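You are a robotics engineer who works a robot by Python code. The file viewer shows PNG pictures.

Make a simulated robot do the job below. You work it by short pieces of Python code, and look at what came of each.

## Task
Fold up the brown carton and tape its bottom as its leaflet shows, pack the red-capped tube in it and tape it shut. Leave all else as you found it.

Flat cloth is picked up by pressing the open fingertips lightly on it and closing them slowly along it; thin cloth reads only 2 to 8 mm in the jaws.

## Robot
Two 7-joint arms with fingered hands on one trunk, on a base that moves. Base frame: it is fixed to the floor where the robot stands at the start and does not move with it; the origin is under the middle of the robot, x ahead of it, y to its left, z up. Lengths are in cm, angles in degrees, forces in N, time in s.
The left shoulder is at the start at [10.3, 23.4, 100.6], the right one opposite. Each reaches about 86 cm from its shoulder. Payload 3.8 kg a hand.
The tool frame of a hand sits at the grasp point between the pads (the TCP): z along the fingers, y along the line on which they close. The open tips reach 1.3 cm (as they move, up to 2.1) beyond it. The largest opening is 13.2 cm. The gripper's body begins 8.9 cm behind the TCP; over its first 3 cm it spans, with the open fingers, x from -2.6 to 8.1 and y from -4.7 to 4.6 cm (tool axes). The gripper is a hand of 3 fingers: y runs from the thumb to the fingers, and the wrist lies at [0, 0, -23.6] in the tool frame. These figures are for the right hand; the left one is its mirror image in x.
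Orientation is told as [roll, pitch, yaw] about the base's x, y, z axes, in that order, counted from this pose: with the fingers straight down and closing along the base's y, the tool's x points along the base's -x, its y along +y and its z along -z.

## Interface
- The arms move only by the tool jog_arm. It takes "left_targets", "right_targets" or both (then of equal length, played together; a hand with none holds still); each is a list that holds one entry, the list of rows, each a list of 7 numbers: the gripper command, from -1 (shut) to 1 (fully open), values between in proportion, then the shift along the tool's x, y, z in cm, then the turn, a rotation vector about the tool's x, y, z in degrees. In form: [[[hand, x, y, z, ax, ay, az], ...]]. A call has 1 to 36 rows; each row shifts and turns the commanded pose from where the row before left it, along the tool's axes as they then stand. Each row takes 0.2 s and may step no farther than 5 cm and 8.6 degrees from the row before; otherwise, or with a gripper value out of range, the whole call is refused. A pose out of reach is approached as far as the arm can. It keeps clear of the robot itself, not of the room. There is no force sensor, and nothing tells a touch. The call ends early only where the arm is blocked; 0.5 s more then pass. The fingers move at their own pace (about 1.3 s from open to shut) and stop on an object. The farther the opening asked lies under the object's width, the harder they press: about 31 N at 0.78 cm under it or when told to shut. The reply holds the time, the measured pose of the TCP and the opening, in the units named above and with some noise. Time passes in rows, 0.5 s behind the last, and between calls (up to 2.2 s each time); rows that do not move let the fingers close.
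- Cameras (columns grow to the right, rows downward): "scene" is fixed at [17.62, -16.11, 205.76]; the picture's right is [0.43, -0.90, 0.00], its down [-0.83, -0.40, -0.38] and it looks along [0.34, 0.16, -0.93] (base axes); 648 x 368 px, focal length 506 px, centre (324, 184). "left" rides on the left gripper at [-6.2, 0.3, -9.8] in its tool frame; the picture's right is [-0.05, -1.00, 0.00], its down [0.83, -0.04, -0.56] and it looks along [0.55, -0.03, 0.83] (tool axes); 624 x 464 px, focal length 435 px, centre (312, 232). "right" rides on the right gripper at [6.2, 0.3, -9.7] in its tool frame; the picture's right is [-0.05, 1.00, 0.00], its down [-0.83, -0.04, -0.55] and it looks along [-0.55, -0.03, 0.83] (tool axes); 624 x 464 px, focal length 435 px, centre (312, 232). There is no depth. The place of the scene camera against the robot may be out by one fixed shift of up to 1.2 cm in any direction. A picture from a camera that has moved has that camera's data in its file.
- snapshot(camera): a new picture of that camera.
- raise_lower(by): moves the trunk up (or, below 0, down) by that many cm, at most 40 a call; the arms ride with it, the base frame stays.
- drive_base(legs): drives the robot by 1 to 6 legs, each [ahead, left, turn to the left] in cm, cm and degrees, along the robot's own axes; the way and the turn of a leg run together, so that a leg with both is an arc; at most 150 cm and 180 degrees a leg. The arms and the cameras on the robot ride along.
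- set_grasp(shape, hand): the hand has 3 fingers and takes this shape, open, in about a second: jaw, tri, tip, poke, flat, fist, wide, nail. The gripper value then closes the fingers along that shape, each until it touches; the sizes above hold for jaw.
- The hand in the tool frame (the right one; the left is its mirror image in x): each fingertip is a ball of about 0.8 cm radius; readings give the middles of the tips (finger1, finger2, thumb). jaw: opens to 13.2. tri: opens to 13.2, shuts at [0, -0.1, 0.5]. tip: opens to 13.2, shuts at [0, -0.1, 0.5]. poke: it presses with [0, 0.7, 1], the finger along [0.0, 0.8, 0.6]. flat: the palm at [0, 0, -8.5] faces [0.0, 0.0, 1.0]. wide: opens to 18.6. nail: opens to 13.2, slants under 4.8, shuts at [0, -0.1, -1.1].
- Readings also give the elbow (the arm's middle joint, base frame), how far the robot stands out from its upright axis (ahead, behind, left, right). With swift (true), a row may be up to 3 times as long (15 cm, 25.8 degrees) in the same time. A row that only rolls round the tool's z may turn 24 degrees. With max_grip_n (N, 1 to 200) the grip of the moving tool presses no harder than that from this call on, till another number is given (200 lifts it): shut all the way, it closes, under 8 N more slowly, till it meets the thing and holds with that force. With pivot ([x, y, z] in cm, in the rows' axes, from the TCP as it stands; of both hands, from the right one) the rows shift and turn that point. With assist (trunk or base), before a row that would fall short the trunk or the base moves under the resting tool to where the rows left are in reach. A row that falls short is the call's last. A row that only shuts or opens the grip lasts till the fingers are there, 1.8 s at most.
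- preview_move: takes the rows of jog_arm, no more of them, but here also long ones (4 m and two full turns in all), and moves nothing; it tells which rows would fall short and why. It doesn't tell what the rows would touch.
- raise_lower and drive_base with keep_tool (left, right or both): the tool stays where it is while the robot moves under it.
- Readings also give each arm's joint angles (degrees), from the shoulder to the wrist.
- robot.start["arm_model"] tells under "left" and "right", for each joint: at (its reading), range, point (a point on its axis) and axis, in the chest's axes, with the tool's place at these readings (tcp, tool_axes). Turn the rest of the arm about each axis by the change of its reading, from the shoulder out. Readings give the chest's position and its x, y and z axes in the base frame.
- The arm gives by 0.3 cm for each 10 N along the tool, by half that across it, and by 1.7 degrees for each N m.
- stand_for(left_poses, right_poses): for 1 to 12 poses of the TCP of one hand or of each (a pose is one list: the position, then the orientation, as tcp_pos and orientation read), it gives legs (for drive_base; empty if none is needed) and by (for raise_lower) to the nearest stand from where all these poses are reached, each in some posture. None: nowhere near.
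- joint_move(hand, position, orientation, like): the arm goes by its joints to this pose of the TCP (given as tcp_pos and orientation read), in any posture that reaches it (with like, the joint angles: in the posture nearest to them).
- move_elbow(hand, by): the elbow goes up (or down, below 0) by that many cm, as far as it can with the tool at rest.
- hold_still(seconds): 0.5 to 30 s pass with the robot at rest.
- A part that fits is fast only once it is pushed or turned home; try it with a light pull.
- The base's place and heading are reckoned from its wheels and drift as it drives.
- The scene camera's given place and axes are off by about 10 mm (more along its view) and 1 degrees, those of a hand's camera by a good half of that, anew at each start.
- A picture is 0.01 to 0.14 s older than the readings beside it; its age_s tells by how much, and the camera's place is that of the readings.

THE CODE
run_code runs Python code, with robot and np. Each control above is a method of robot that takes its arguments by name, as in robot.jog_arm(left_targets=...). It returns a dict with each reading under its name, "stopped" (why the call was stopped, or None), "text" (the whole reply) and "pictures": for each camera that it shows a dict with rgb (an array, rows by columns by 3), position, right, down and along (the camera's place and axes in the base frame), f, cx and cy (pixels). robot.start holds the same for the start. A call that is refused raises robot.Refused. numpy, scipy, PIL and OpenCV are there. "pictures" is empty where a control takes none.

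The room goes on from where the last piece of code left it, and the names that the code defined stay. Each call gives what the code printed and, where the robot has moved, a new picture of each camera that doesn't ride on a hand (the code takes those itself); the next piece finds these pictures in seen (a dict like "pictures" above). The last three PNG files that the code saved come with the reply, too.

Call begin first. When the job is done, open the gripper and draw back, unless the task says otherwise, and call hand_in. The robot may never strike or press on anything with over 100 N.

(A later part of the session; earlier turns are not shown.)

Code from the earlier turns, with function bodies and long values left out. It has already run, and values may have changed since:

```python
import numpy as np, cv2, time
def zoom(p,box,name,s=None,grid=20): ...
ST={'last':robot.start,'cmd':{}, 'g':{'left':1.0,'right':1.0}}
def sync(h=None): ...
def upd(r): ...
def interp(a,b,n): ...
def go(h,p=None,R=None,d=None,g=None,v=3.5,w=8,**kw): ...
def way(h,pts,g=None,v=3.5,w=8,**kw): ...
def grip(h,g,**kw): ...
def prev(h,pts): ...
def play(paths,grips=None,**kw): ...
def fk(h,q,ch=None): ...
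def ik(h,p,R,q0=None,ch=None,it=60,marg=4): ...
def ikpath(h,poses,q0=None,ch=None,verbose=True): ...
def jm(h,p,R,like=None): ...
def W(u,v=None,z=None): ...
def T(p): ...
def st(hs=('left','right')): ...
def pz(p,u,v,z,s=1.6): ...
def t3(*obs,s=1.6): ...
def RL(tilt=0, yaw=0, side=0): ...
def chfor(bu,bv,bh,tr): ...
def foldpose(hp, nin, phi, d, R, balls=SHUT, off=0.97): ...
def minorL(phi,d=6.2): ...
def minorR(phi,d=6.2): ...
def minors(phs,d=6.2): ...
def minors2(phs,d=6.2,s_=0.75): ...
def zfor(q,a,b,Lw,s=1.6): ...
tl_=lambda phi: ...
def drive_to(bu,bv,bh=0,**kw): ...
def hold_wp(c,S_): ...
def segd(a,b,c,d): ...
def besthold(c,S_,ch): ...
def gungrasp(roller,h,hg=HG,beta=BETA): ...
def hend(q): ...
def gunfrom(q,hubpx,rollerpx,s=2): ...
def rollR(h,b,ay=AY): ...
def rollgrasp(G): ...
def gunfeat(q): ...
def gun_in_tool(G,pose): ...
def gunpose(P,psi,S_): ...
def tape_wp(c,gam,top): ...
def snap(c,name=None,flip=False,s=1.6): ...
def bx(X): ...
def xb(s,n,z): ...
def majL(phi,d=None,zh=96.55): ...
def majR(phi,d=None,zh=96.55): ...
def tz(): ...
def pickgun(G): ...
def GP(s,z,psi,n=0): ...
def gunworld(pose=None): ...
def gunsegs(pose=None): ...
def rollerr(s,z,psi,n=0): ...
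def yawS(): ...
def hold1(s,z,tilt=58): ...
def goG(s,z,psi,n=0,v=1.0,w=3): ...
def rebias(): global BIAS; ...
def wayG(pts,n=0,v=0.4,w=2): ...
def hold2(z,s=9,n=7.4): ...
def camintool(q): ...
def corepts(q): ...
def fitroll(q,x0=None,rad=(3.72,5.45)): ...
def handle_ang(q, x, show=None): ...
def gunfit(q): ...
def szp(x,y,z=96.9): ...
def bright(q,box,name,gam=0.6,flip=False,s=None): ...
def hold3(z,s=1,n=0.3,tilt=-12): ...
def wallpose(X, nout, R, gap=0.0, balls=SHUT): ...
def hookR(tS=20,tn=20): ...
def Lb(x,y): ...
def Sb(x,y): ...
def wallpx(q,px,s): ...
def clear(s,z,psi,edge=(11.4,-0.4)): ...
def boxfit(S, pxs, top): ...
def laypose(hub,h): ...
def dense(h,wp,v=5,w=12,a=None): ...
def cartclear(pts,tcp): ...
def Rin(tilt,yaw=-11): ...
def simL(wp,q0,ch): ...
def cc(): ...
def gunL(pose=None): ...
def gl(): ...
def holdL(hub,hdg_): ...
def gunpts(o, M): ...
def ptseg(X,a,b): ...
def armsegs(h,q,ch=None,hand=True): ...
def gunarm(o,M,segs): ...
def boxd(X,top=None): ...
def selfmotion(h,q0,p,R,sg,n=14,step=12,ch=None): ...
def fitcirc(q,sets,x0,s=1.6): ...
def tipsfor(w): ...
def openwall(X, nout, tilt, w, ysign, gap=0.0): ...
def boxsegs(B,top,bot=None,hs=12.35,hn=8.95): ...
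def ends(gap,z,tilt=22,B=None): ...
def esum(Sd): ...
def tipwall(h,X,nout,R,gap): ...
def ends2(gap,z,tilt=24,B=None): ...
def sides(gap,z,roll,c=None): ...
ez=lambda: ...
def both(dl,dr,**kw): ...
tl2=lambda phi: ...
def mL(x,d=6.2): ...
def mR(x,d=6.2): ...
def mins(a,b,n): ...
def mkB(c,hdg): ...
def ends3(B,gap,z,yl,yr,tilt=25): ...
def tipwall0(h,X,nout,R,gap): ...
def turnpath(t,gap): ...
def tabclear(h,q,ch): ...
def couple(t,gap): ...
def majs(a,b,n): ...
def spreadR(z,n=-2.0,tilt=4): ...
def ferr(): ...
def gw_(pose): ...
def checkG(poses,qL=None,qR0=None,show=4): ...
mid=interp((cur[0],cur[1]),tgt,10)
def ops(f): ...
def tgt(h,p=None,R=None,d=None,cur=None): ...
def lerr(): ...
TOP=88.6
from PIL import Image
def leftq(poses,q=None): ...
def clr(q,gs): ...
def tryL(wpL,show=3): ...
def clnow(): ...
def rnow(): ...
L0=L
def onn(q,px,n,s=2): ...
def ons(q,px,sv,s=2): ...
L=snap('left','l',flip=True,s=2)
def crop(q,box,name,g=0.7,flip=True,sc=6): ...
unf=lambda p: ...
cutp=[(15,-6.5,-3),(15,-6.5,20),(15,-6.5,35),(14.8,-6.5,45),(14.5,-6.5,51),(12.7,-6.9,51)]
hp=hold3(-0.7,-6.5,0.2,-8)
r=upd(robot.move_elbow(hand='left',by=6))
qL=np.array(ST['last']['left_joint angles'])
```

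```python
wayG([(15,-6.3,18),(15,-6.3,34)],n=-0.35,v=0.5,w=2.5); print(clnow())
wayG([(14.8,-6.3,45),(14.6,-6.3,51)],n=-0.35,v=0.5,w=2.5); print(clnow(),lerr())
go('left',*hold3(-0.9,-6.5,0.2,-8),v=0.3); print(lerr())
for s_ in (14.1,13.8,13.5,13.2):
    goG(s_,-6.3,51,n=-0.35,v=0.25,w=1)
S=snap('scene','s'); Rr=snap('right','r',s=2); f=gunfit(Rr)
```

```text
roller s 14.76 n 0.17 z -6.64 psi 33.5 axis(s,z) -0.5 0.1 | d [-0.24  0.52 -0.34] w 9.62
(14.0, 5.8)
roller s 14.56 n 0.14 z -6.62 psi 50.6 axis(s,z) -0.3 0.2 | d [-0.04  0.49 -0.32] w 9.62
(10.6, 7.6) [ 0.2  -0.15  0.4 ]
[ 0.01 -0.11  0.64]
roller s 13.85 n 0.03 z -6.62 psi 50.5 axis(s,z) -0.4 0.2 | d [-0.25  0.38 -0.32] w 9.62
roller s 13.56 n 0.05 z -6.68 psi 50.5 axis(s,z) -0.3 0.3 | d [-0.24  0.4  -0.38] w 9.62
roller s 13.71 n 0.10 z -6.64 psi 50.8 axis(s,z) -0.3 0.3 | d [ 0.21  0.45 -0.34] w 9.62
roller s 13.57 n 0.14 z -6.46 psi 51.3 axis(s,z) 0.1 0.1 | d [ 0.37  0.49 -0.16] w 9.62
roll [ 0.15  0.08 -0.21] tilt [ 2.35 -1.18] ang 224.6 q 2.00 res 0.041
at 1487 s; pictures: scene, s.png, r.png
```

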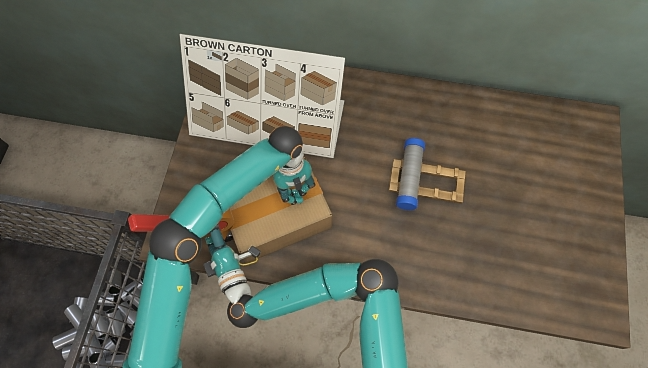

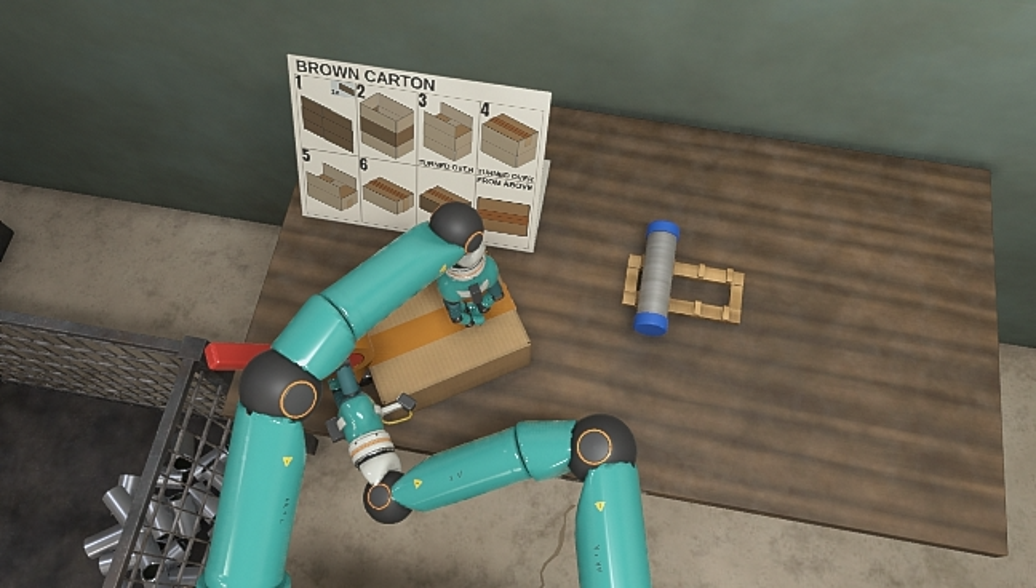

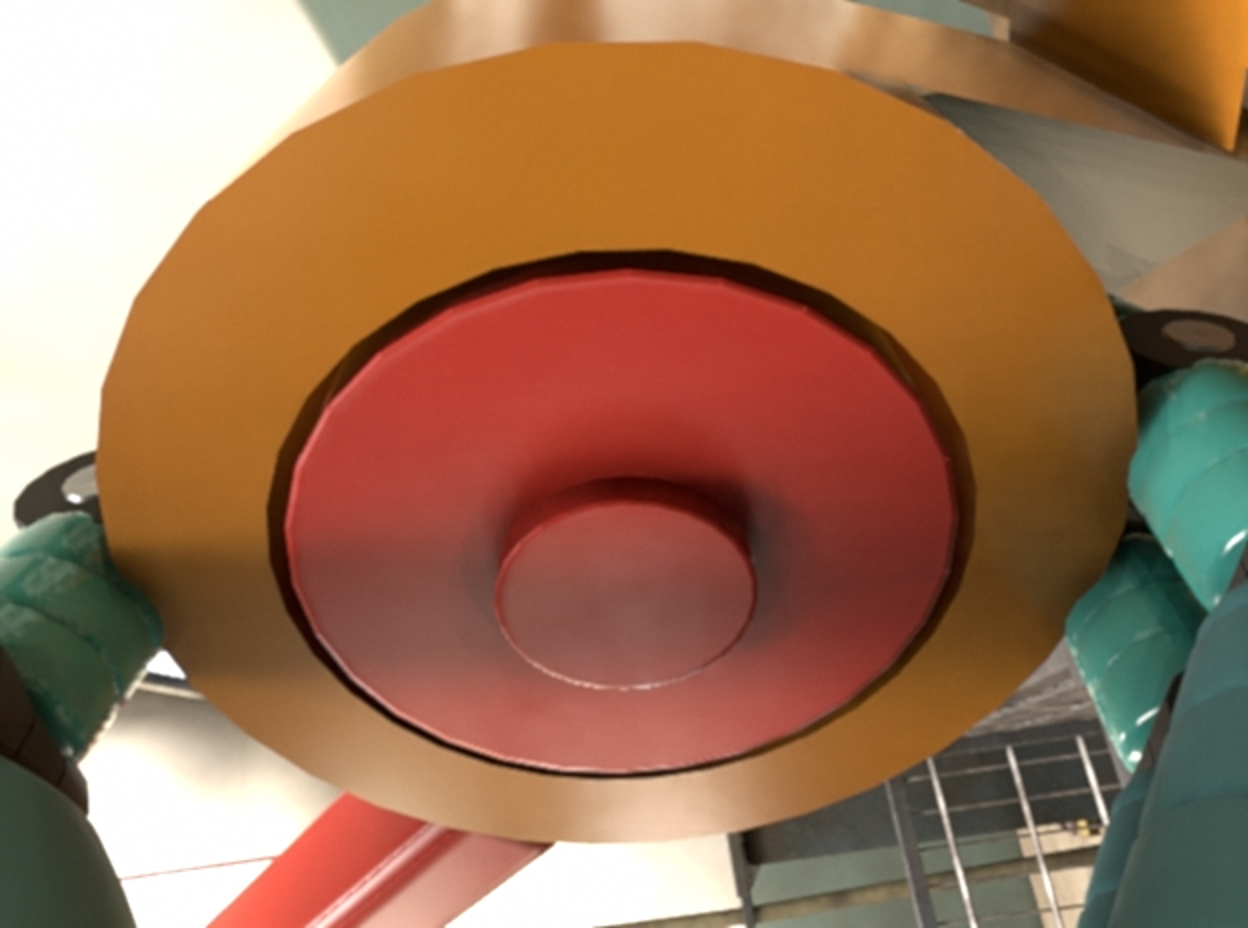

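```python
goG(12.9,-6.3,51,n=-0.35,v=0.2,w=1); upd(robot.hold_still(seconds=0.6)); print(rollerr(12.9,-6.3,51,-0.35))
goG(12.9,-6.7,51,n=-0.35,v=0.15,w=1); print(lerr())
goG(14.2,-6.6,50,n=-0.35,v=0.3,w=1)
wayG([(16.5,-6.2,35),(17,-6,10)],n=-0.35,v=0.6,w=2.5); print(clnow())
Rr=snap('right','r',s=2); f=gunfit(Rr); S=snap('scene','s'); zoom(S,(170,180,290,270),'sz.png')
```

```text
roller s 13.32 n 0.16 z -6.51 psi 51.5 axis(s,z) 0.4 0.2 | d [ 0.42  0.51 -0.21] w 9.64
roller s 13.32 n 0.16 z -6.51 psi 51.5 axis(s,z) 0.4 0.2 | d [ 0.42  0.51 -0.21]
roller s 13.40 n 0.12 z -6.68 psi 51.5 axis(s,z) 0.4 0.3 | d [0.5  0.47 0.02] w 9.64
[ 0.04 -0.17  0.58]
roller s 13.87 n 0.25 z -6.86 psi 49.5 axis(s,z) -0.1 0.2 | d [-0.33  0.6  -0.26] w 9.64
roller s 16.80 n 0.14 z -6.30 psi 9.6 axis(s,z) -0.3 0.2 | d [-0.2   0.49 -0.3 ] w 9.64
(16.7, 5.0)
roll [ 0.08 -0.1  -0.29] tilt [ 2.64 -1.92] ang 223.6 q 2.00 res 0.039
at 1495 s; pictures: scene, r.png, s.png, sz.png
```

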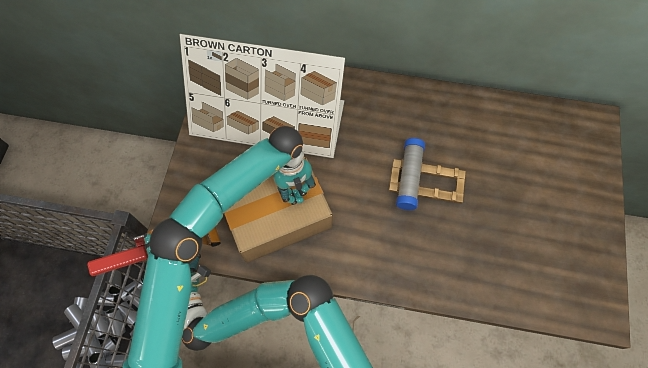

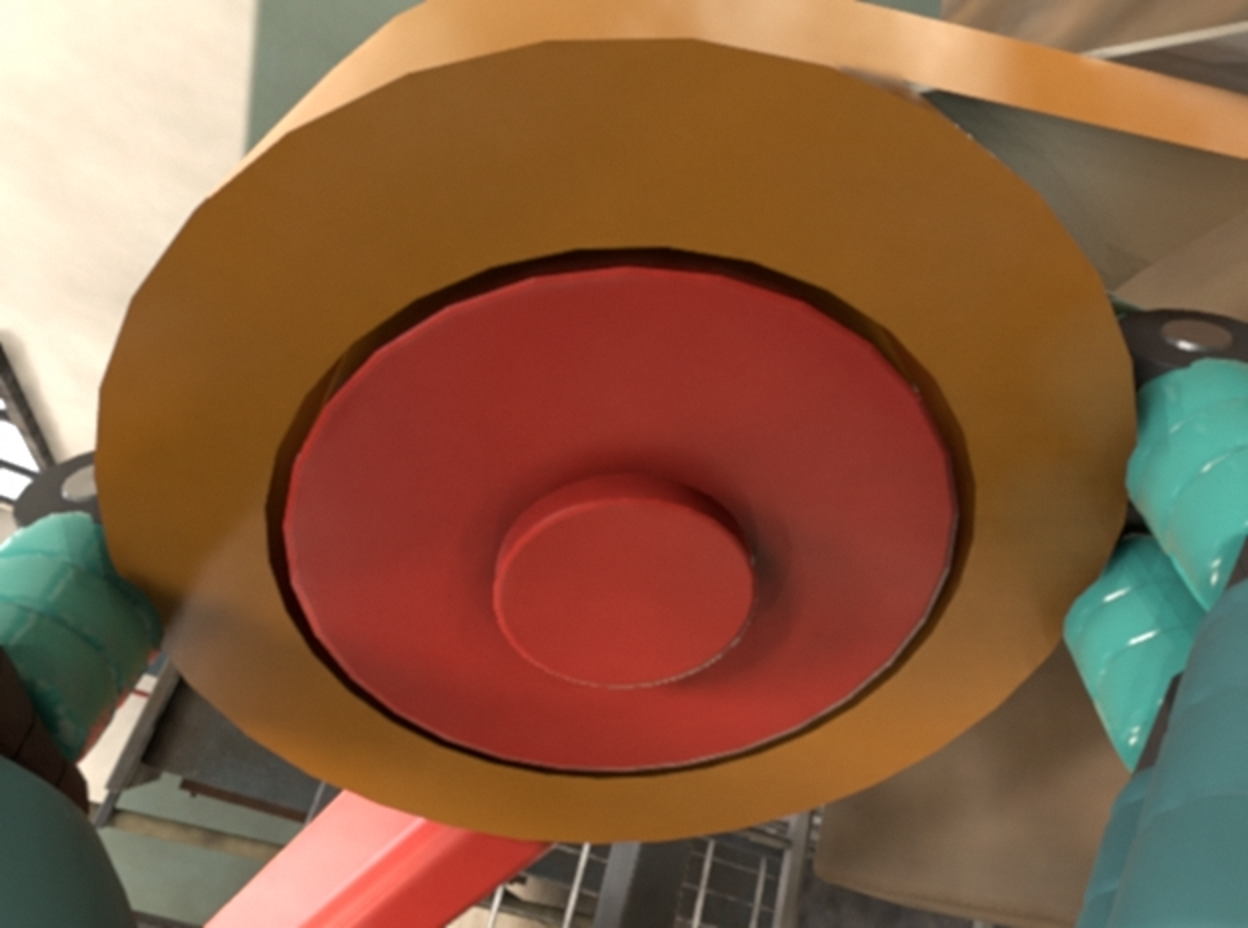

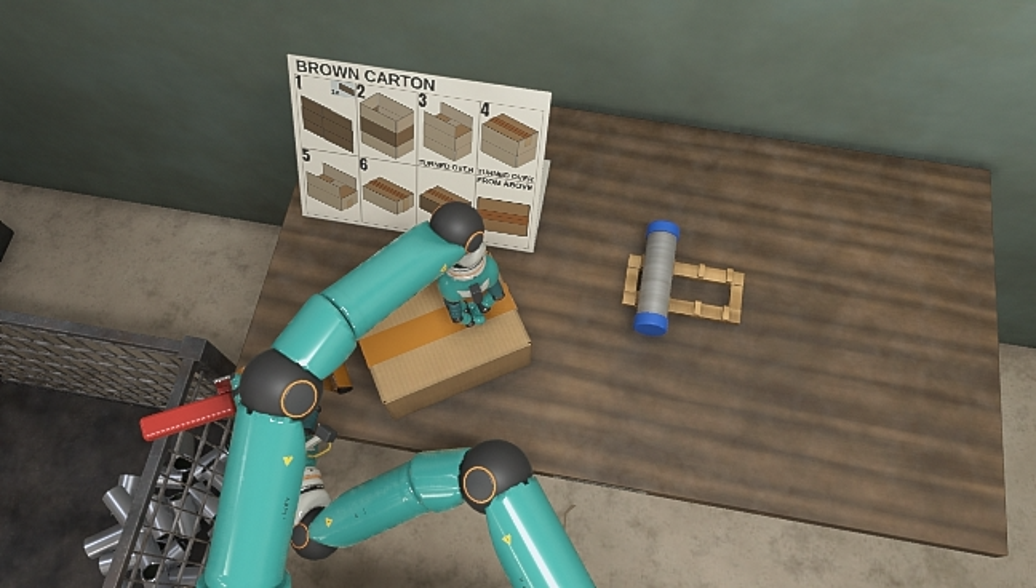

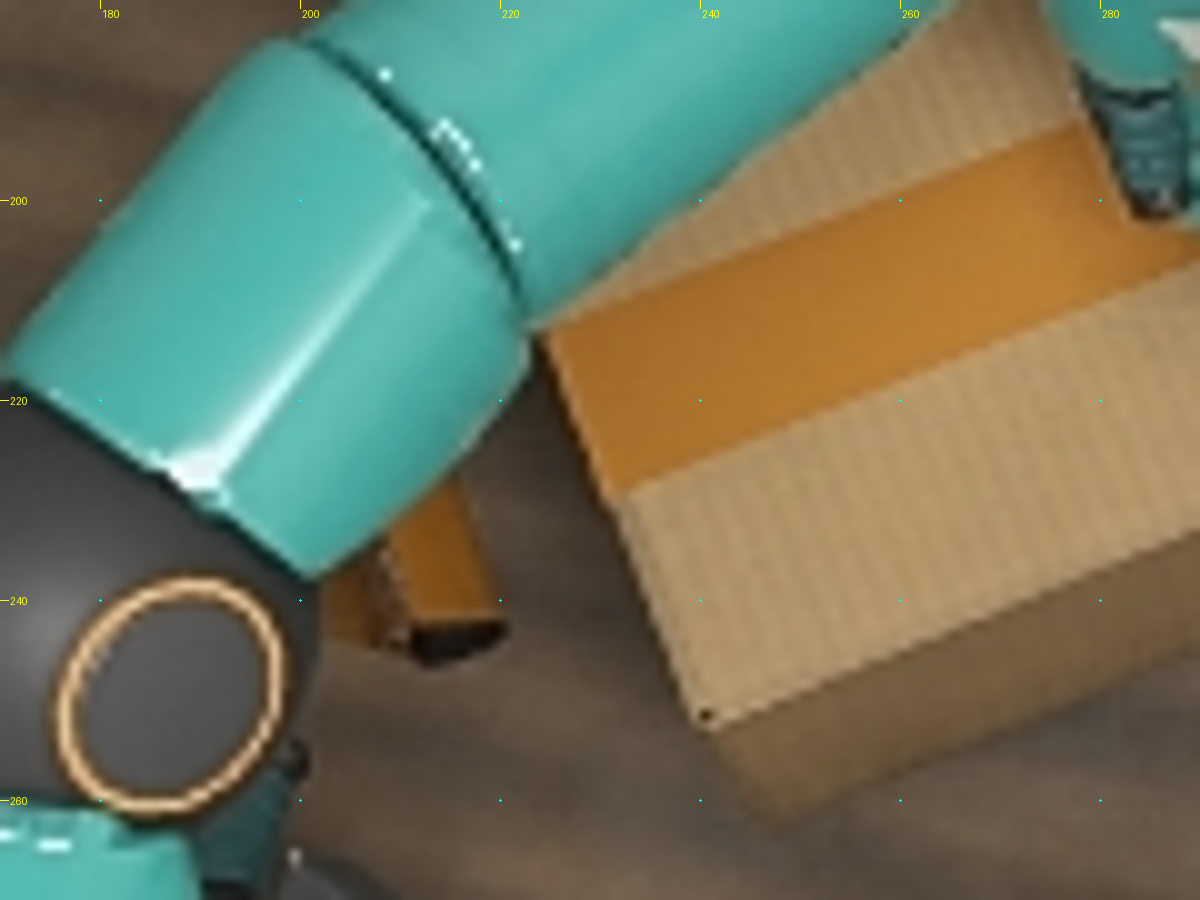

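```python
go('left',*hold3(3.5,-6.5,0.2,-8),v=1.2)
LV2=(W(xb(16,10,96.5)),RL(-22,75))
wpL=[(W(xb(3,5,97)),interp(ST['cmd']['left'],LV2,2)[0][1]),LV2]
pl=tryL(wpL,2)
```

```text
0 [ 152   42 -119   53  -37   90  -18] 0.0 0.0 gun 16 RL 5 elb [ 23.  -9. 117.]
2 [ 150   52 -112   56  -42   94  -10] 0.0 0.0 gun 15 RL 5 elb [ 28.  -7. 116.]
4 [ 148   62 -107   60  -45   96   -4] 0.0 0.0 gun 12 RL 6 elb [ 34.  -5. 115.]
6 [ 145   73 -103   64  -47   97    1] 0.0 0.0 gun 8 RL 6 elb [ 40.  -4. 114.]
7 [ 144   78 -101   65  -47   98    3] 0.0 0.0 gun 6 RL 6 elb [ 42.  -4. 113.]
at 1496 s; pictures: scene
```

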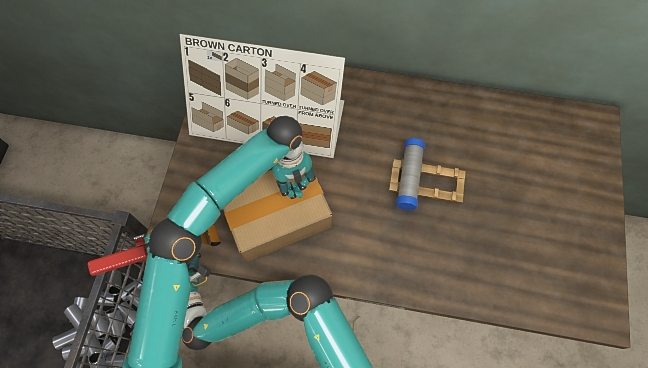

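```python
play({'left':pl}); st(['left']); print(clnow()); grip('left',0.7)
L=snap('left','l',flip=True,s=2); crop(L,(290,200,490,440),'c.png',g=0.6,sc=4)
```

```text
L T [52.69 22.83 96.36] z [-0.1  -0.36 -0.93] y [-0.97  0.26  0.  ] w 0.02 | err [-0.13 -0.07 -0.14] 0.2 | q [ 153   76 -118   64  -39   94   -1] elb [ 25.  35. 115.]
(6.0, 6.5)
at 1500 s; pictures: scene, l.png, c.png
```

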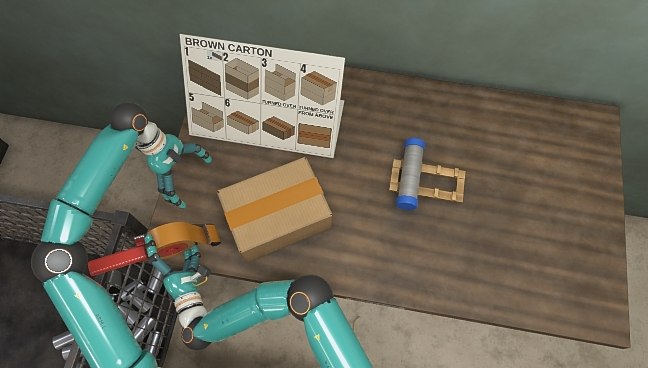

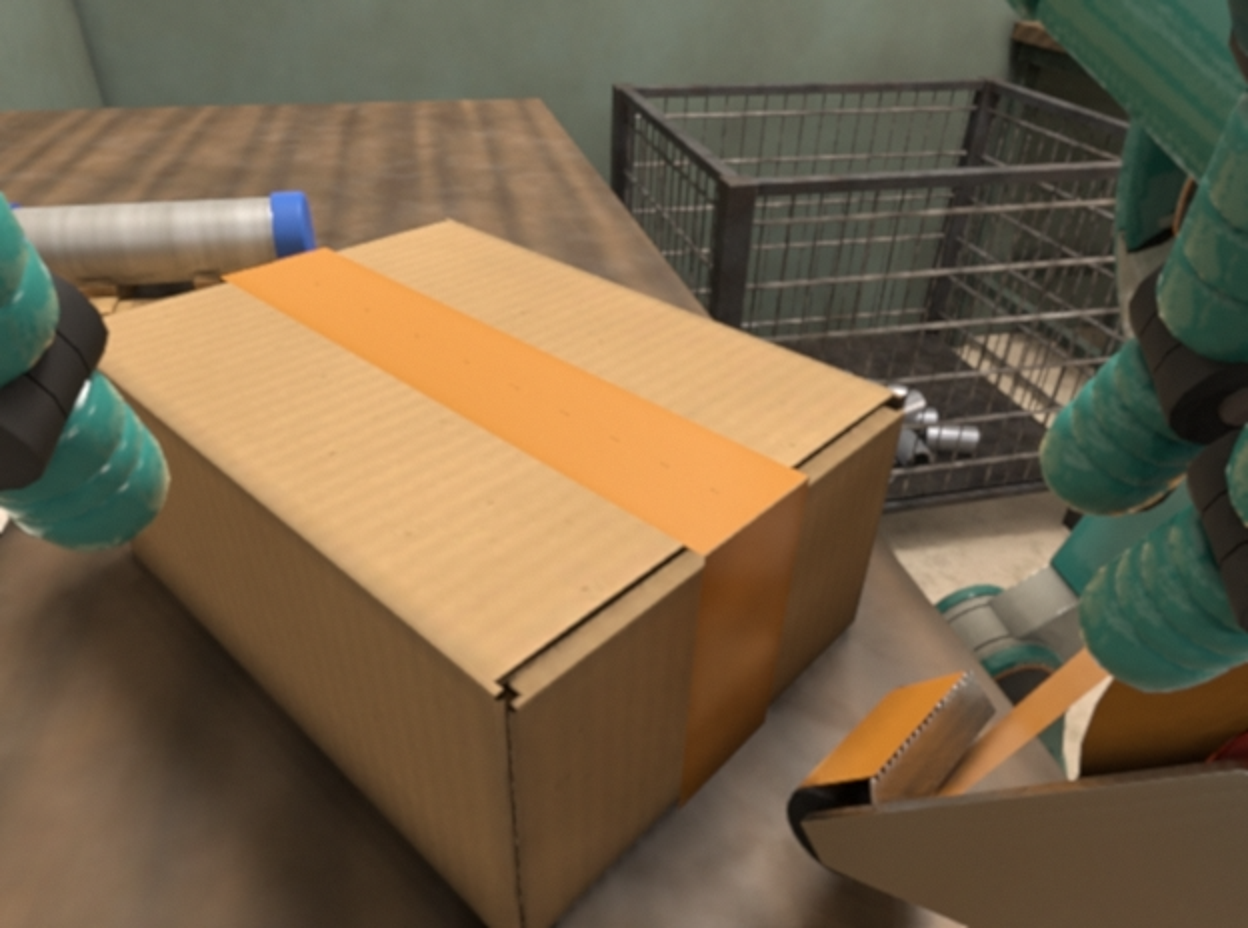

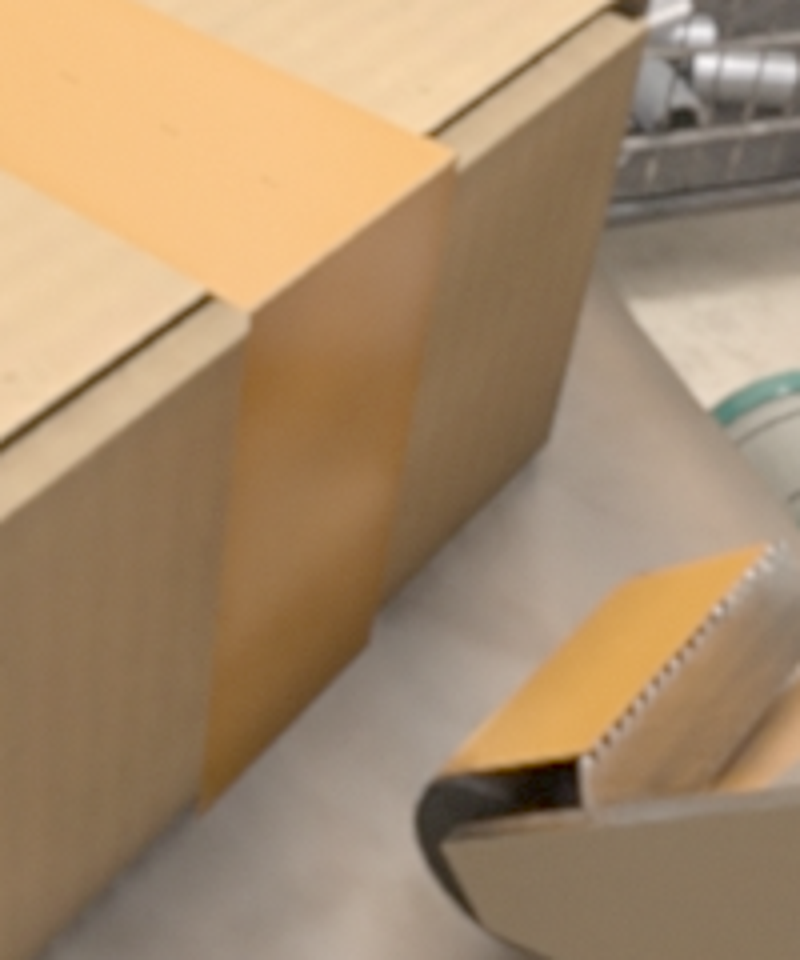

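```python
wpL=[(W([55,26,104]),RL(10,30)),(W([54,34,108]),RL(50,-20)),(W([40,48,112]),RL(50,-20))]
pl=tryL(wpL,3); qP=leftq(pl)[-1][0]
out=[(17,-2,14),(16,3,30),(13,7,55),(6,10,75),(-8,13,90),(-22,13,95)]
q=checkG(dense('right',[GP(*g) for g in out],v=3,w=5),qL=qP,show=3)
```

```text
0 [ 151   76 -112   63  -45   97   -3] 0.0 0.0 gun 7 RL 6 elb [ 41.  -5. 115.]
3 [ 150   74 -102   63  -57  102  -13] 0.0 0.0 gun 8 RL 6 elb [ 40.  -5. 115.]
6 [151  74 -98  65 -67 104 -24] 0.0 0.0 gun 10 RL 6 elb [ 40.  -5. 116.]
9 [152  75 -94  70 -76 104 -35] 0.0 0.0 gun 12 RL 7 elb [ 41.  -6. 116.]
12 [149  86 -86  82 -82  97 -45] 0.0 0.0 gun 13 RL 7 elb [ 47.  -6. 114.]
15 [142  96 -76  91 -84  88 -58] 0.0 0.0 gun 13 RL 7 elb [ 52.  -7. 112.]
18 [134 105 -70  94 -78  75 -76] 0.0 0.0 gun 14 RL 6 elb [ 56. -10. 110.]
21 [129 114 -67  94 -67  68 -96] 0.0 0.0 gun 15 RL 6 elb [ 60. -13. 109.]
24 [ 128  124  -64   89  -59   76 -108] 0.0 0.0 gun 18 RL 6 elb [ 63. -17. 109.]
26 [ 128  128  -62   82  -56   83 -116] 0.0 0.0 gun 20 RL 6 elb [ 65. -19. 109.]
0 [142  -1 -97  94  10 -85 -94] ik 0.0 0.0 gunL 17 RL 5 box 2 tab 4 blue 35 fore 17 own 12
3 [139   7 -86  99  10 -85 -95] ik 0.0 0.0 gunL 10 RL 5 box 1 tab 8 blue 32 fore 20 own 12
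6 [135  14 -77 104   9 -83 -93] ik 0.0 0.0 gunL 8 RL 8 box 0 tab 11 blue 29 fore 22 own 12
9 [130  21 -69 108  10 -81 -88] ik 0.0 0.0 gunL 14 RL 13 box 0 tab 14 blue 26 fore 20 own 12
12 [123  30 -60 113  12 -75 -82] ik 0.0 0.0 gunL 24 RL 20 box 2 tab 16 blue 23 fore 18 own 12
15 [116  41 -51 114  18 -66 -78] ik 0.0 0.0 gunL 36 RL 29 box 5 tab 18 blue 23 fore 16 own 12
18 [111  50 -45 112  26 -55 -78] ik 0.0 0.0 gunL 44 RL 35 box 6 tab 20 blue 26 fore 15 own 12
21 [107  59 -42 105  36 -42 -81] ik 0.0 0.0 gunL 49 RL 35 box 7 tab 21 blue 22 fore 15 own 12
24 [107  67 -46  95  53 -27 -92] ik 0.0 0.0 gunL 57 RL 35 box 9 tab 21 blue 20 fore 17 own 12
25 [109  69 -49  90  62 -22 -99] ik 0.0 0.0 gunL 59 RL 35 box 11 tab 21 blue 19 fore 18 own 12
at 1500 s; pictures: none, as the robot has not moved
```

```python
for i0,i1 in ((0,9),(9,18),(18,len(pl))):
    ok=play({'left':pl[i0:i1]}); c_=clnow(); print(c_)
    if not ok or c_[0]<4.5: break
st(['left'])
outp=dense('right',[GP(*g) for g in out],v=3,w=5)
sl=armsegs('left',np.array(ST['last']['left_joint angles'])); m=min(gunarm(*gw_(p_),sl) for p_ in outp); print('min gun-left',m)
if m>6:
    ok=play({'right':outp[:13]}); st(['right'])
    if ok: ok=play({'right':outp[13:]}); st(['right'])
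S=snap('scene','s'); Rr=snap('right','r',s=2); f=gunfit(Rr)
```

```text
(11.2, 7.0)
(13.4, 6.9)
(20.0, 6.8)
L T [ 39.9   48.   112.12] z [ 0.72 -0.26 -0.64] y [ 0.34  0.94 -0.  ] w 11.14 | err [-0.1  -0.    0.12] 0.2 | q [ 149  126  -74   83  -65   89 -112] elb [  3.  47. 107.]
min gun-left 7.323485806486406
R T [ 49.38  11.73 109.07] z [ 0.81  0.59 -0.  ] y [-0.22  0.3  -0.93] w 9.64 | err [ 0.43  0.36 -0.32] 0.8 | q [133  34 -73 112  14 -72 -69] elb [ 37. -31. 108.]
R T [ 70.61 -19.44 111.97] z [0.81 0.58 0.01] y [-0.46  0.64 -0.61] w 9.6 | err [ 0.16  0.11 -0.06] 0.8 | q [123  74 -73  91  47 -13 -74] elb [ 29. -52. 107.]
roll [ 0.28 -0.04 -0.24] tilt [ 1.58 -1.28] ang 226.9 q 1.75 res 0.024
at 1513 s; pictures: scene, s.png, r.png
```

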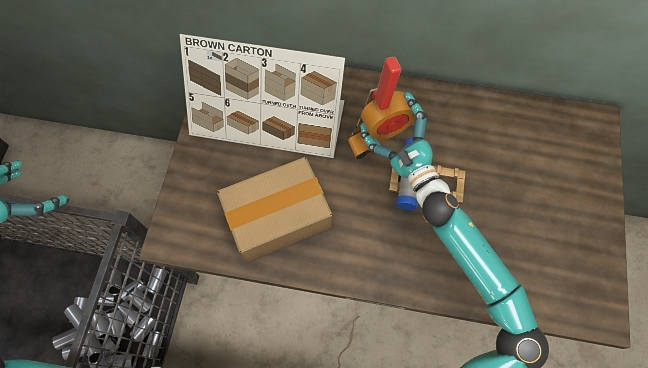

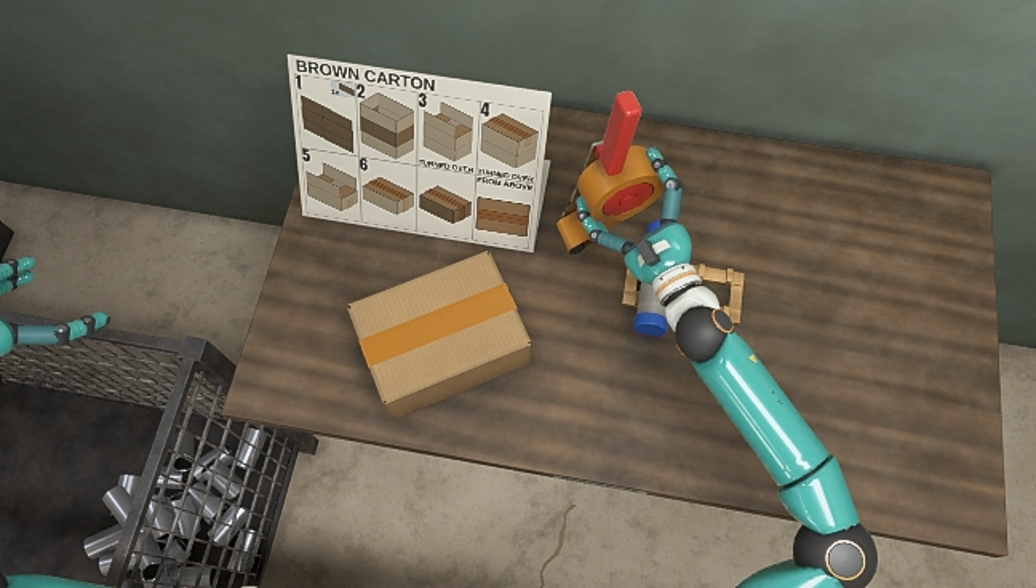

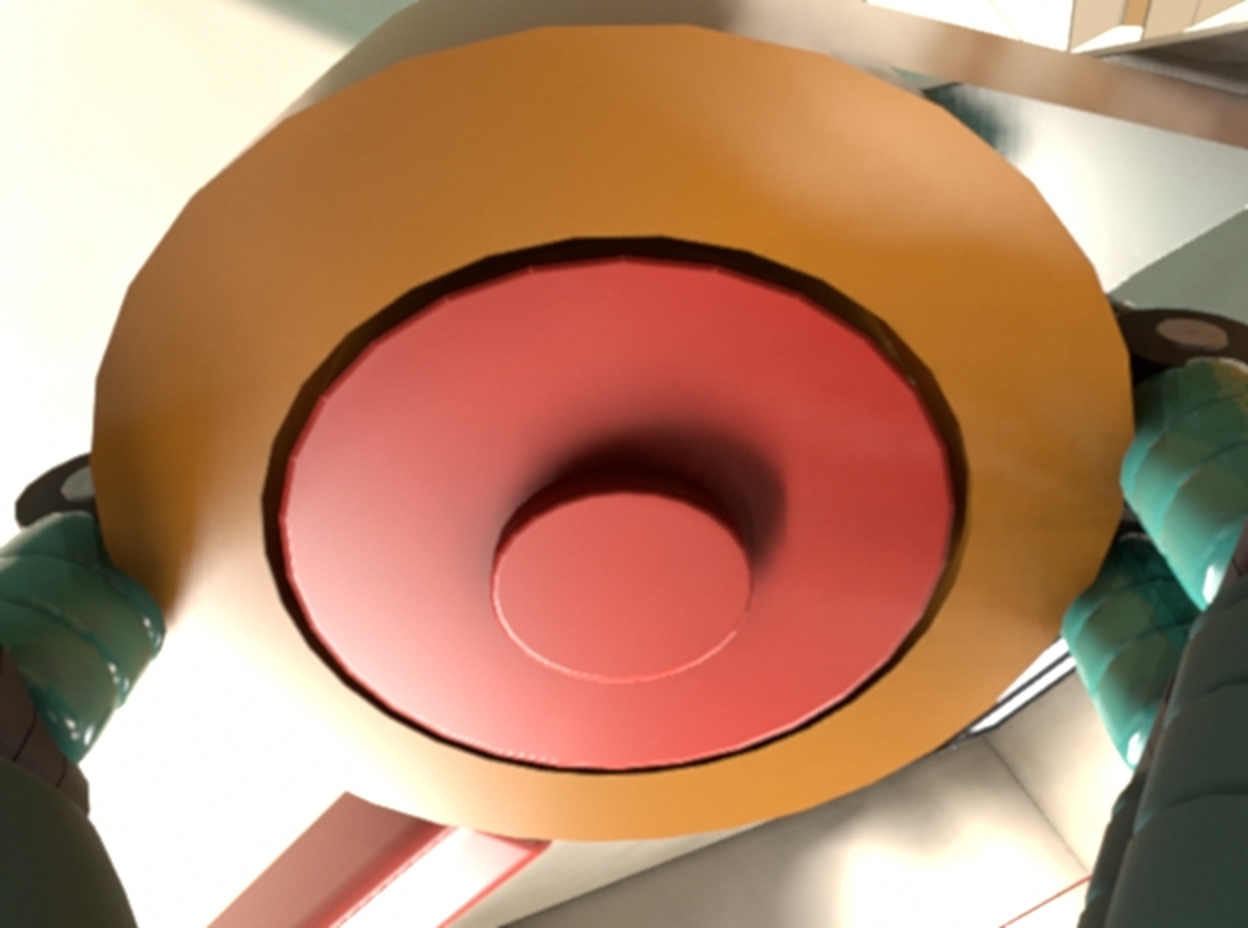

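```python
q0=np.array(ST['last']['right_joint angles']); like=q0.copy(); like[4]-=180; like[5]*=-1; like[6]+=180
pf,Rf=ST['cmd']['right']; q1=ik('right',pf,Rf,like)[0]; print(np.round(q1))
mn=99
for t in np.linspace(0,1,9):
    P_,R_,_=fk('right',q0+(q1-q0)*t); o,M=gw_((P_,R_)); pts_=gunpts(o,M)
    cl=min(boxd(X,TOP+0.5)-rr for X,rr in pts_); lf=min(np.hypot(max(73.7+(min(X[2],104)-78)*0.59-X[0],0),max(-8.5-X[1],0))-rr for X,rr in pts_); mn=min(mn,cl,lf)
print(mn)
if mn>4:
    jm('right',pf,Rf,like=[float(x) for x in q1]); st(['right'])
    LP=laypose([56,-42,99],[0,1,0])
    midR=interp(ST['cmd']['right'],LP,10)[4][1]
    wp=[(W([60,-38,109]),midR),LP]; path=dense('right',wp,v=3,w=5); q=checkG(path,show=4)
```

```text
[ 122.   74.  -72.   91. -130.   12.  103.]
11.598626987703152
R T [ 70.53 -19.51 111.93] z [0.8  0.59 0.  ] y [-0.47  0.64 -0.61] w 9.57 | err [0. 0. 0.] 0.0 | q [ 127   75  -79   91 -137   10  112] elb [ 28. -52. 108.]
0 [ 146   78 -105   90 -119    0  102] ik 0.0 0.0 gunL 59 RL 34 box 12 tab 20 blue 17 fore 29 own 12
4 [ 166   72 -143   72 -156  -40  143] ik 2.1 6.2 gunL 60 RL 34 box 16 tab 19 blue 13 fore 33 own 11
8 [ 166   80 -143   71 -160  -52  136] ik 2.3 19.9 gunL 63 RL 34 box 25 tab 19 blue 16 fore 32 own 10
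12 [ 166   85 -143   74 -160  -55  127] ik 4.3 38.1 gunL 62 RL 34 box 26 tab 19 blue 18 fore 31 own 8
16 [ 166   90 -143   86 -160  -40  112] ik 6.8 55.3 gunL 58 RL 34 box 20 tab 18 blue 16 fore 26 own 3
20 [ 149   71 -104   58  -62  101  -22] ik 0.0 0.0 gunL 54 RL 34 box 13 tab 16 blue 14 fore 30 own 11
21 [ 149   70 -103   59  -65  102  -23] ik 0.0 0.0 gunL 54 RL 34 box 12 tab 15 blue 13 fore 30 own 11
at 1518 s; pictures: scene
```

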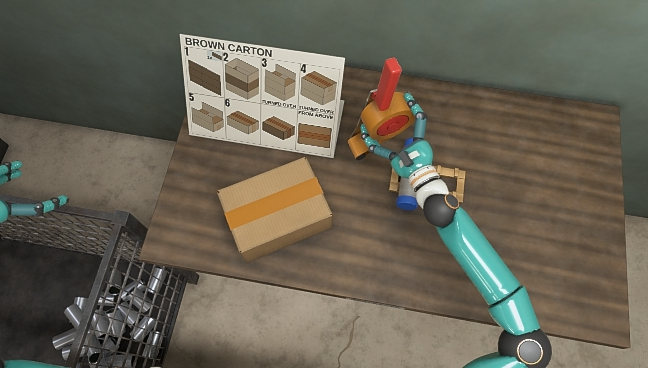

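```python
r=upd(robot.move_elbow(hand='right',by=-7)); print(r['stopped']); st(['right'])
LP=laypose([54,-48,98],[0,1,0])
wp=[(W([55,-45,108]),mid[5][1]),LP]; path=dense('right',wp,v=2,w=4); q=checkG(path,show=3)
r=prev('right',wp)
```

```text
None
R T [ 70.42 -19.62 112.11] z [0.8  0.59 0.  ] y [-0.47  0.64 -0.61] w 9.57 | err [-0.11 -0.11  0.18] 0.0 | q [ 110   70  -51   90 -117   21   81] elb [ 30. -52. 102.]
0 [ 112   74  -55   91 -106   20   72] ik 0.0 0.0 gunL 59 RL 35 box 11 tab 20 blue 18 fore 20 own 12
3 [110  82 -53  93 -78  26  44] ik 0.0 0.0 gunL 59 RL 35 box 13 tab 19 blue 14 fore 23 own 12
6 [106  88 -47  91 -63  37  28] ik 0.0 0.0 gunL 60 RL 35 box 17 tab 18 blue 12 fore 24 own 12
9 [104  94 -43  88 -54  49  16] ik 0.0 0.0 gunL 62 RL 35 box 22 tab 18 blue 14 fore 26 own 12
12 [103  98 -42  84 -49  61   7] ik 0.0 0.0 gunL 64 RL 35 box 28 tab 17 blue 18 fore 28 own 12
15 [104 100 -42  78 -48  74  -1] ik 0.0 0.0 gunL 66 RL 35 box 32 tab 17 blue 23 fore 29 own 12
18 [111  94 -44  72 -57  87  -3] ik 0.0 0.0 gunL 64 RL 35 box 31 tab 17 blue 21 fore 28 own 12
21 [118  90 -51  68 -64  96  -8] ik 0.0 0.0 gunL 61 RL 35 box 27 tab 16 blue 20 fore 27 own 11
24 [126  86 -60  64 -69 103 -14] ik 0.0 0.0 gunL 59 RL 35 box 23 tab 16 blue 19 fore 27 own 11
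27 [133  82 -72  62 -72 106 -20] ik 0.0 0.0 gunL 58 RL 34 box 20 tab 16 blue 18 fore 28 own 11
30 [138  79 -84  62 -74 108 -25] ik 0.0 0.0 gunL 56 RL 34 box 18 tab 14 blue 16 fore 28 own 10
31 [140  78 -87  62 -75 108 -27] ik 0.0 0.0 gunL 56 RL 34 box 17 tab 14 blue 15 fore 28 own 10
every row is in reach
right fingertips at the last pose, as now bent (base frame): [[62.3, -37.4, 97.3], [60.4, -36.0, 97.2], [67.5, -27.1, 97.3]]
at 1520 s; pictures: scene
```

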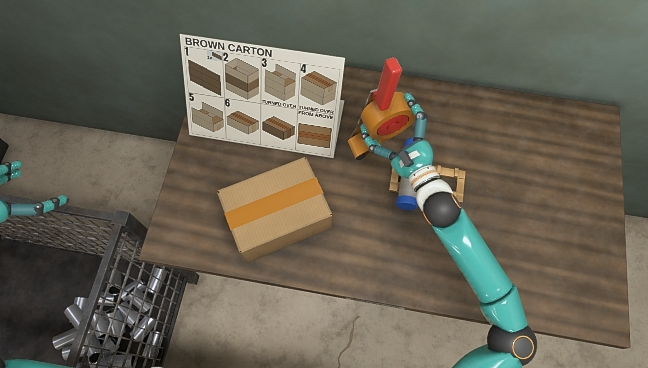

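```python
ok=play({'right':path[:12]}); st(['right'])
if ok: ok=play({'right':path[12:]}); st()
Rr=snap('right','r',s=2); f=gunfit(Rr); print(f[0])
S=snap('scene','s'); S0=robot.start['pictures']['scene']
Image.fromarray(np.vstack([S0['rgb'],S['rgb']])).resize((1037,1178),Image.BICUBIC).save('cmp.png')
print(ST['last']['stands out'])
```

```text
R T [ 58.61 -38.71 108.98] z [ 0.61  0.66 -0.43] y [-0.7   0.2  -0.68] w 9.56 | err [-0.27 -0.08 -0.  ] 0.6 | q [100  97 -39  86 -51  57  11] elb [ 18. -61. 106.]
L T [ 40.02  47.93 111.91] z [ 0.72 -0.26 -0.64] y [ 0.34  0.94 -0.  ] w 11.14 | err [ 0.02 -0.07 -0.09] 0.2 | q [ 149  126  -74   83  -65   89 -112] elb [  2.  47. 106.]
R T [ 54.05 -47.5   97.64] z [-0.03  0.01 -1.  ] y [-0.74 -0.67  0.01] w 9.53 | err [ 0.02  0.17 -0.13] 0.4 | q [127  77 -66  63 -85 115 -24] elb [ 28. -53. 109.]
roll [ 0.13 -0.1  -0.25] tilt [ 3.47 -1.91] ang 224.6 q 2.00 res 0.031
[ 3.58 11.61 -0.06]
[65.8, 29.0, 67.3, 51.4]
at 1527 s; pictures: scene, r.png, s.png, cmp.png
```

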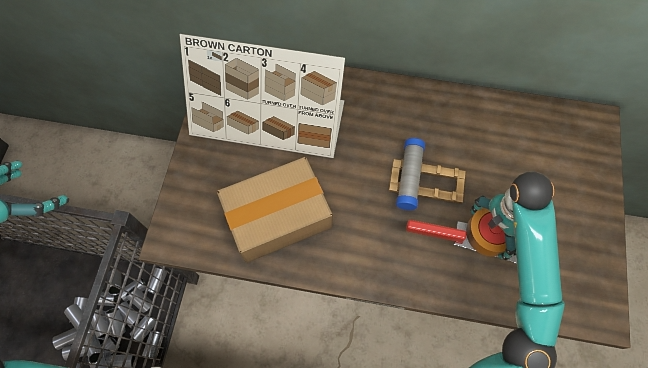

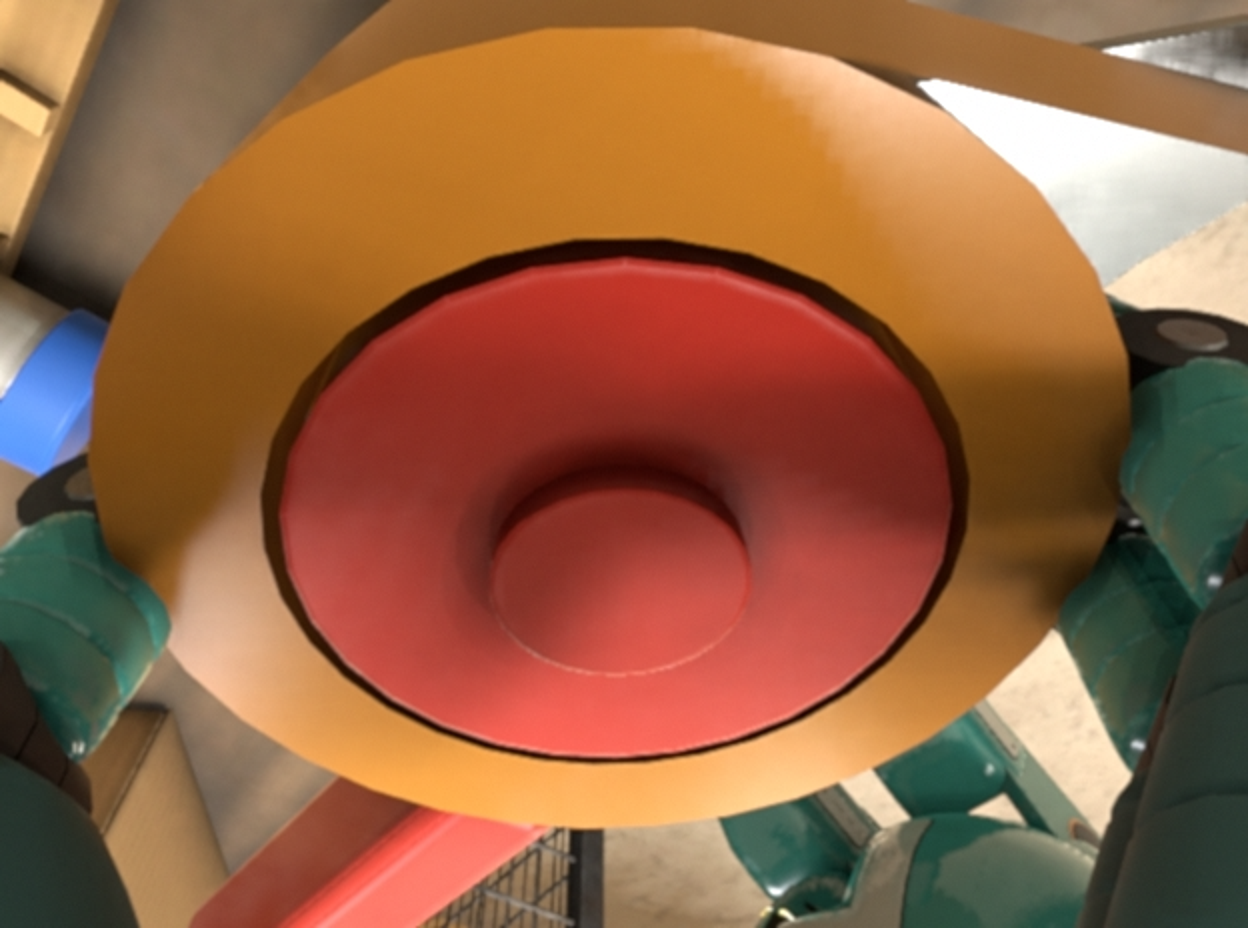

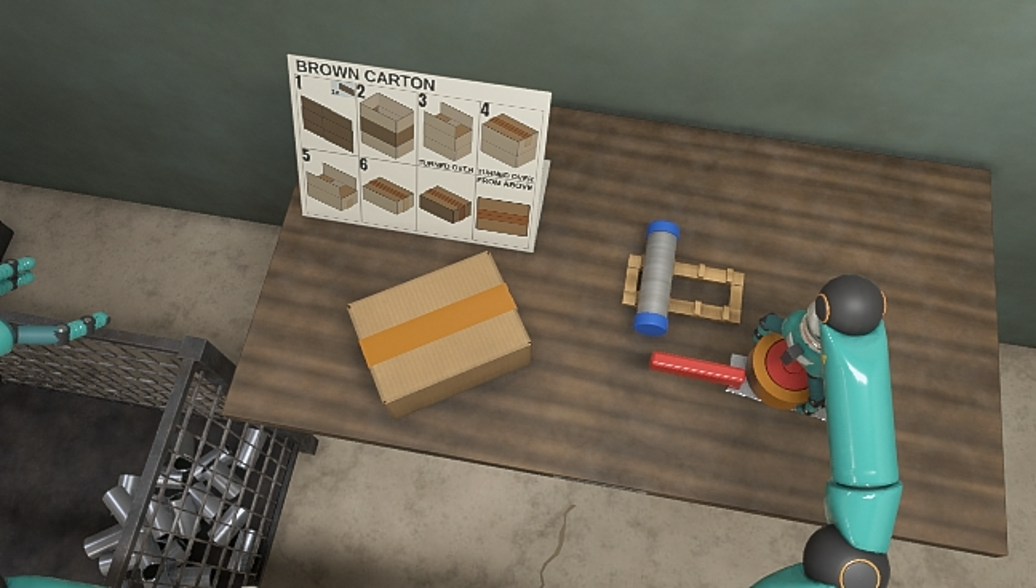

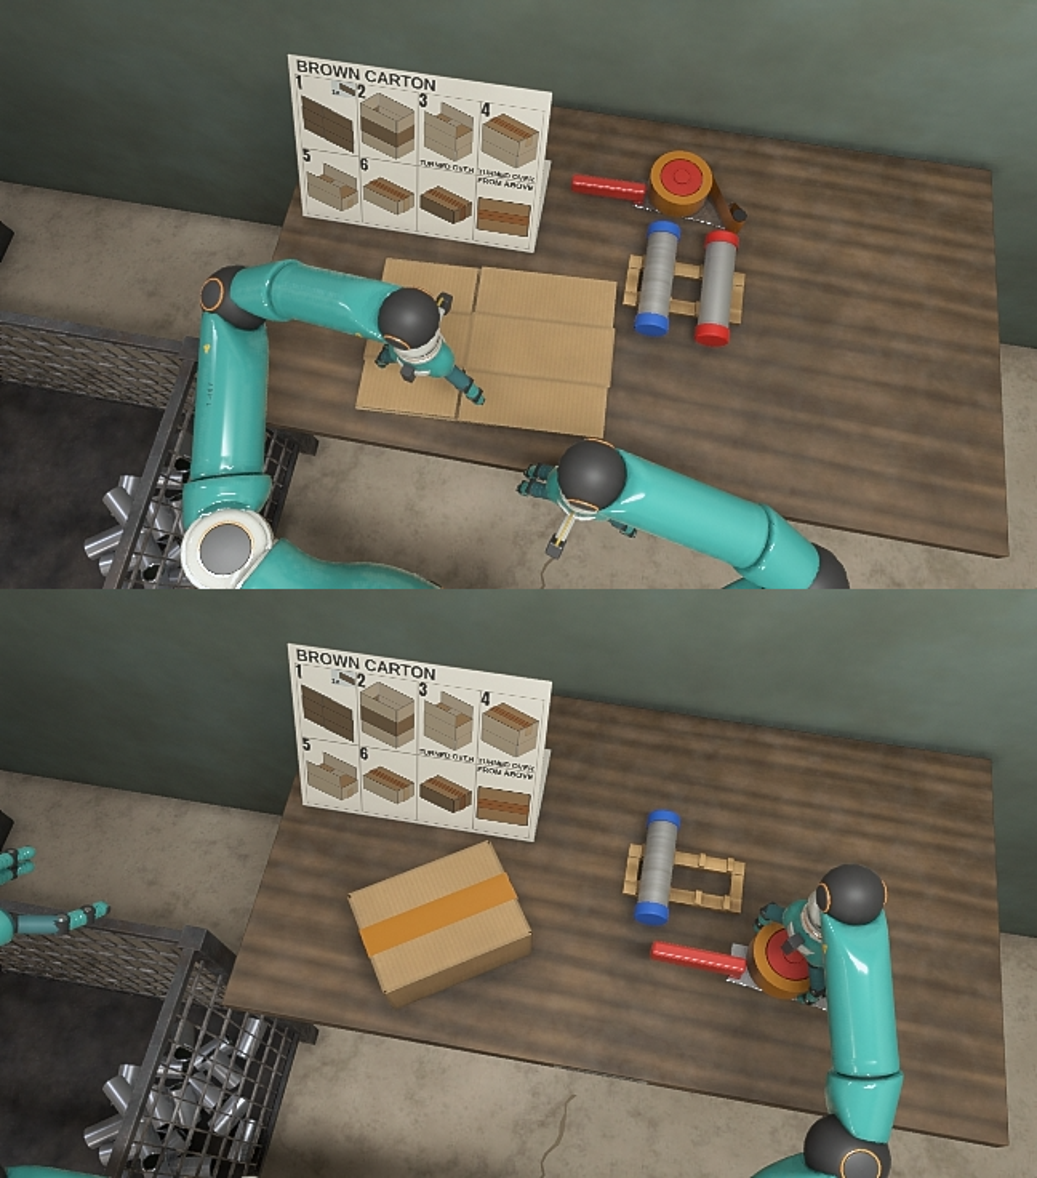

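```python
GT=f
G0=gunfrom(S,(681,175),(738,213),1.6); print(G0, 'rack corner',pz(S,630,256,79.2))
ch=chfor(19.5,-10,0,2)
tp=[laypose([78,-45,101],[0,1,0]),laypose([87,-35,92],[0,1,0]),laypose([90.5,-32,86],[0,1,0]),laypose([90.5,-32,81.35],[0,1,0])]
ikpath('right',tp,None,ch)
r=upd(robot.raise_lower(by=4)); sync(); print(r['stopped'],r['trunk travel left (down, up)'],T(r['chest position'])); st()
```

```text
hub [ 90.46 -30.83  83.8 ] roller [ 84.84 -41.25  83.4 ] dist 11.836040090418932
{'hub': array([ 90.46, -30.83,  80.9 ]), 'h': array([-0.01,  1.  ,  0.  ])} rack corner [ 75.67 -24.23  79.2 ]
[136  74 -83  64 -73 110 -22] 0.0 0.0 elb [ 64. -38. 115.]
[130  50 -87  40 -74 100 -26] 0.0 0.0 elb [ 68. -25. 111.]
[125  34 -89  16 -75  97 -35] 0.4 0.6 elb [ 68. -17. 107.]
[121  31 -89  11 -75  93 -38] 0.1 0.4 elb [ 68. -16. 104.]
None [-33.5, 14.7] [ -0.19  -8.23 103.3 ]
L T [ 39.95  47.94 115.79] z [ 0.72 -0.26 -0.64] y [ 0.34  0.94 -0.  ] w 11.14 | err [0. 0. 0.] 0.0 | q [ 102  132  -52   80  -43   76 -122] elb [ -1.  44. 116.]
R T [ 53.83 -47.57 101.75] z [-0.03  0.01 -1.  ] y [-0.74 -0.67  0.01] w 9.53 | err [0. 0. 0.] 0.0 | q [125  74 -65  60 -86 115 -26] elb [ 28. -53. 113.]
at 1528 s; pictures: scene
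```

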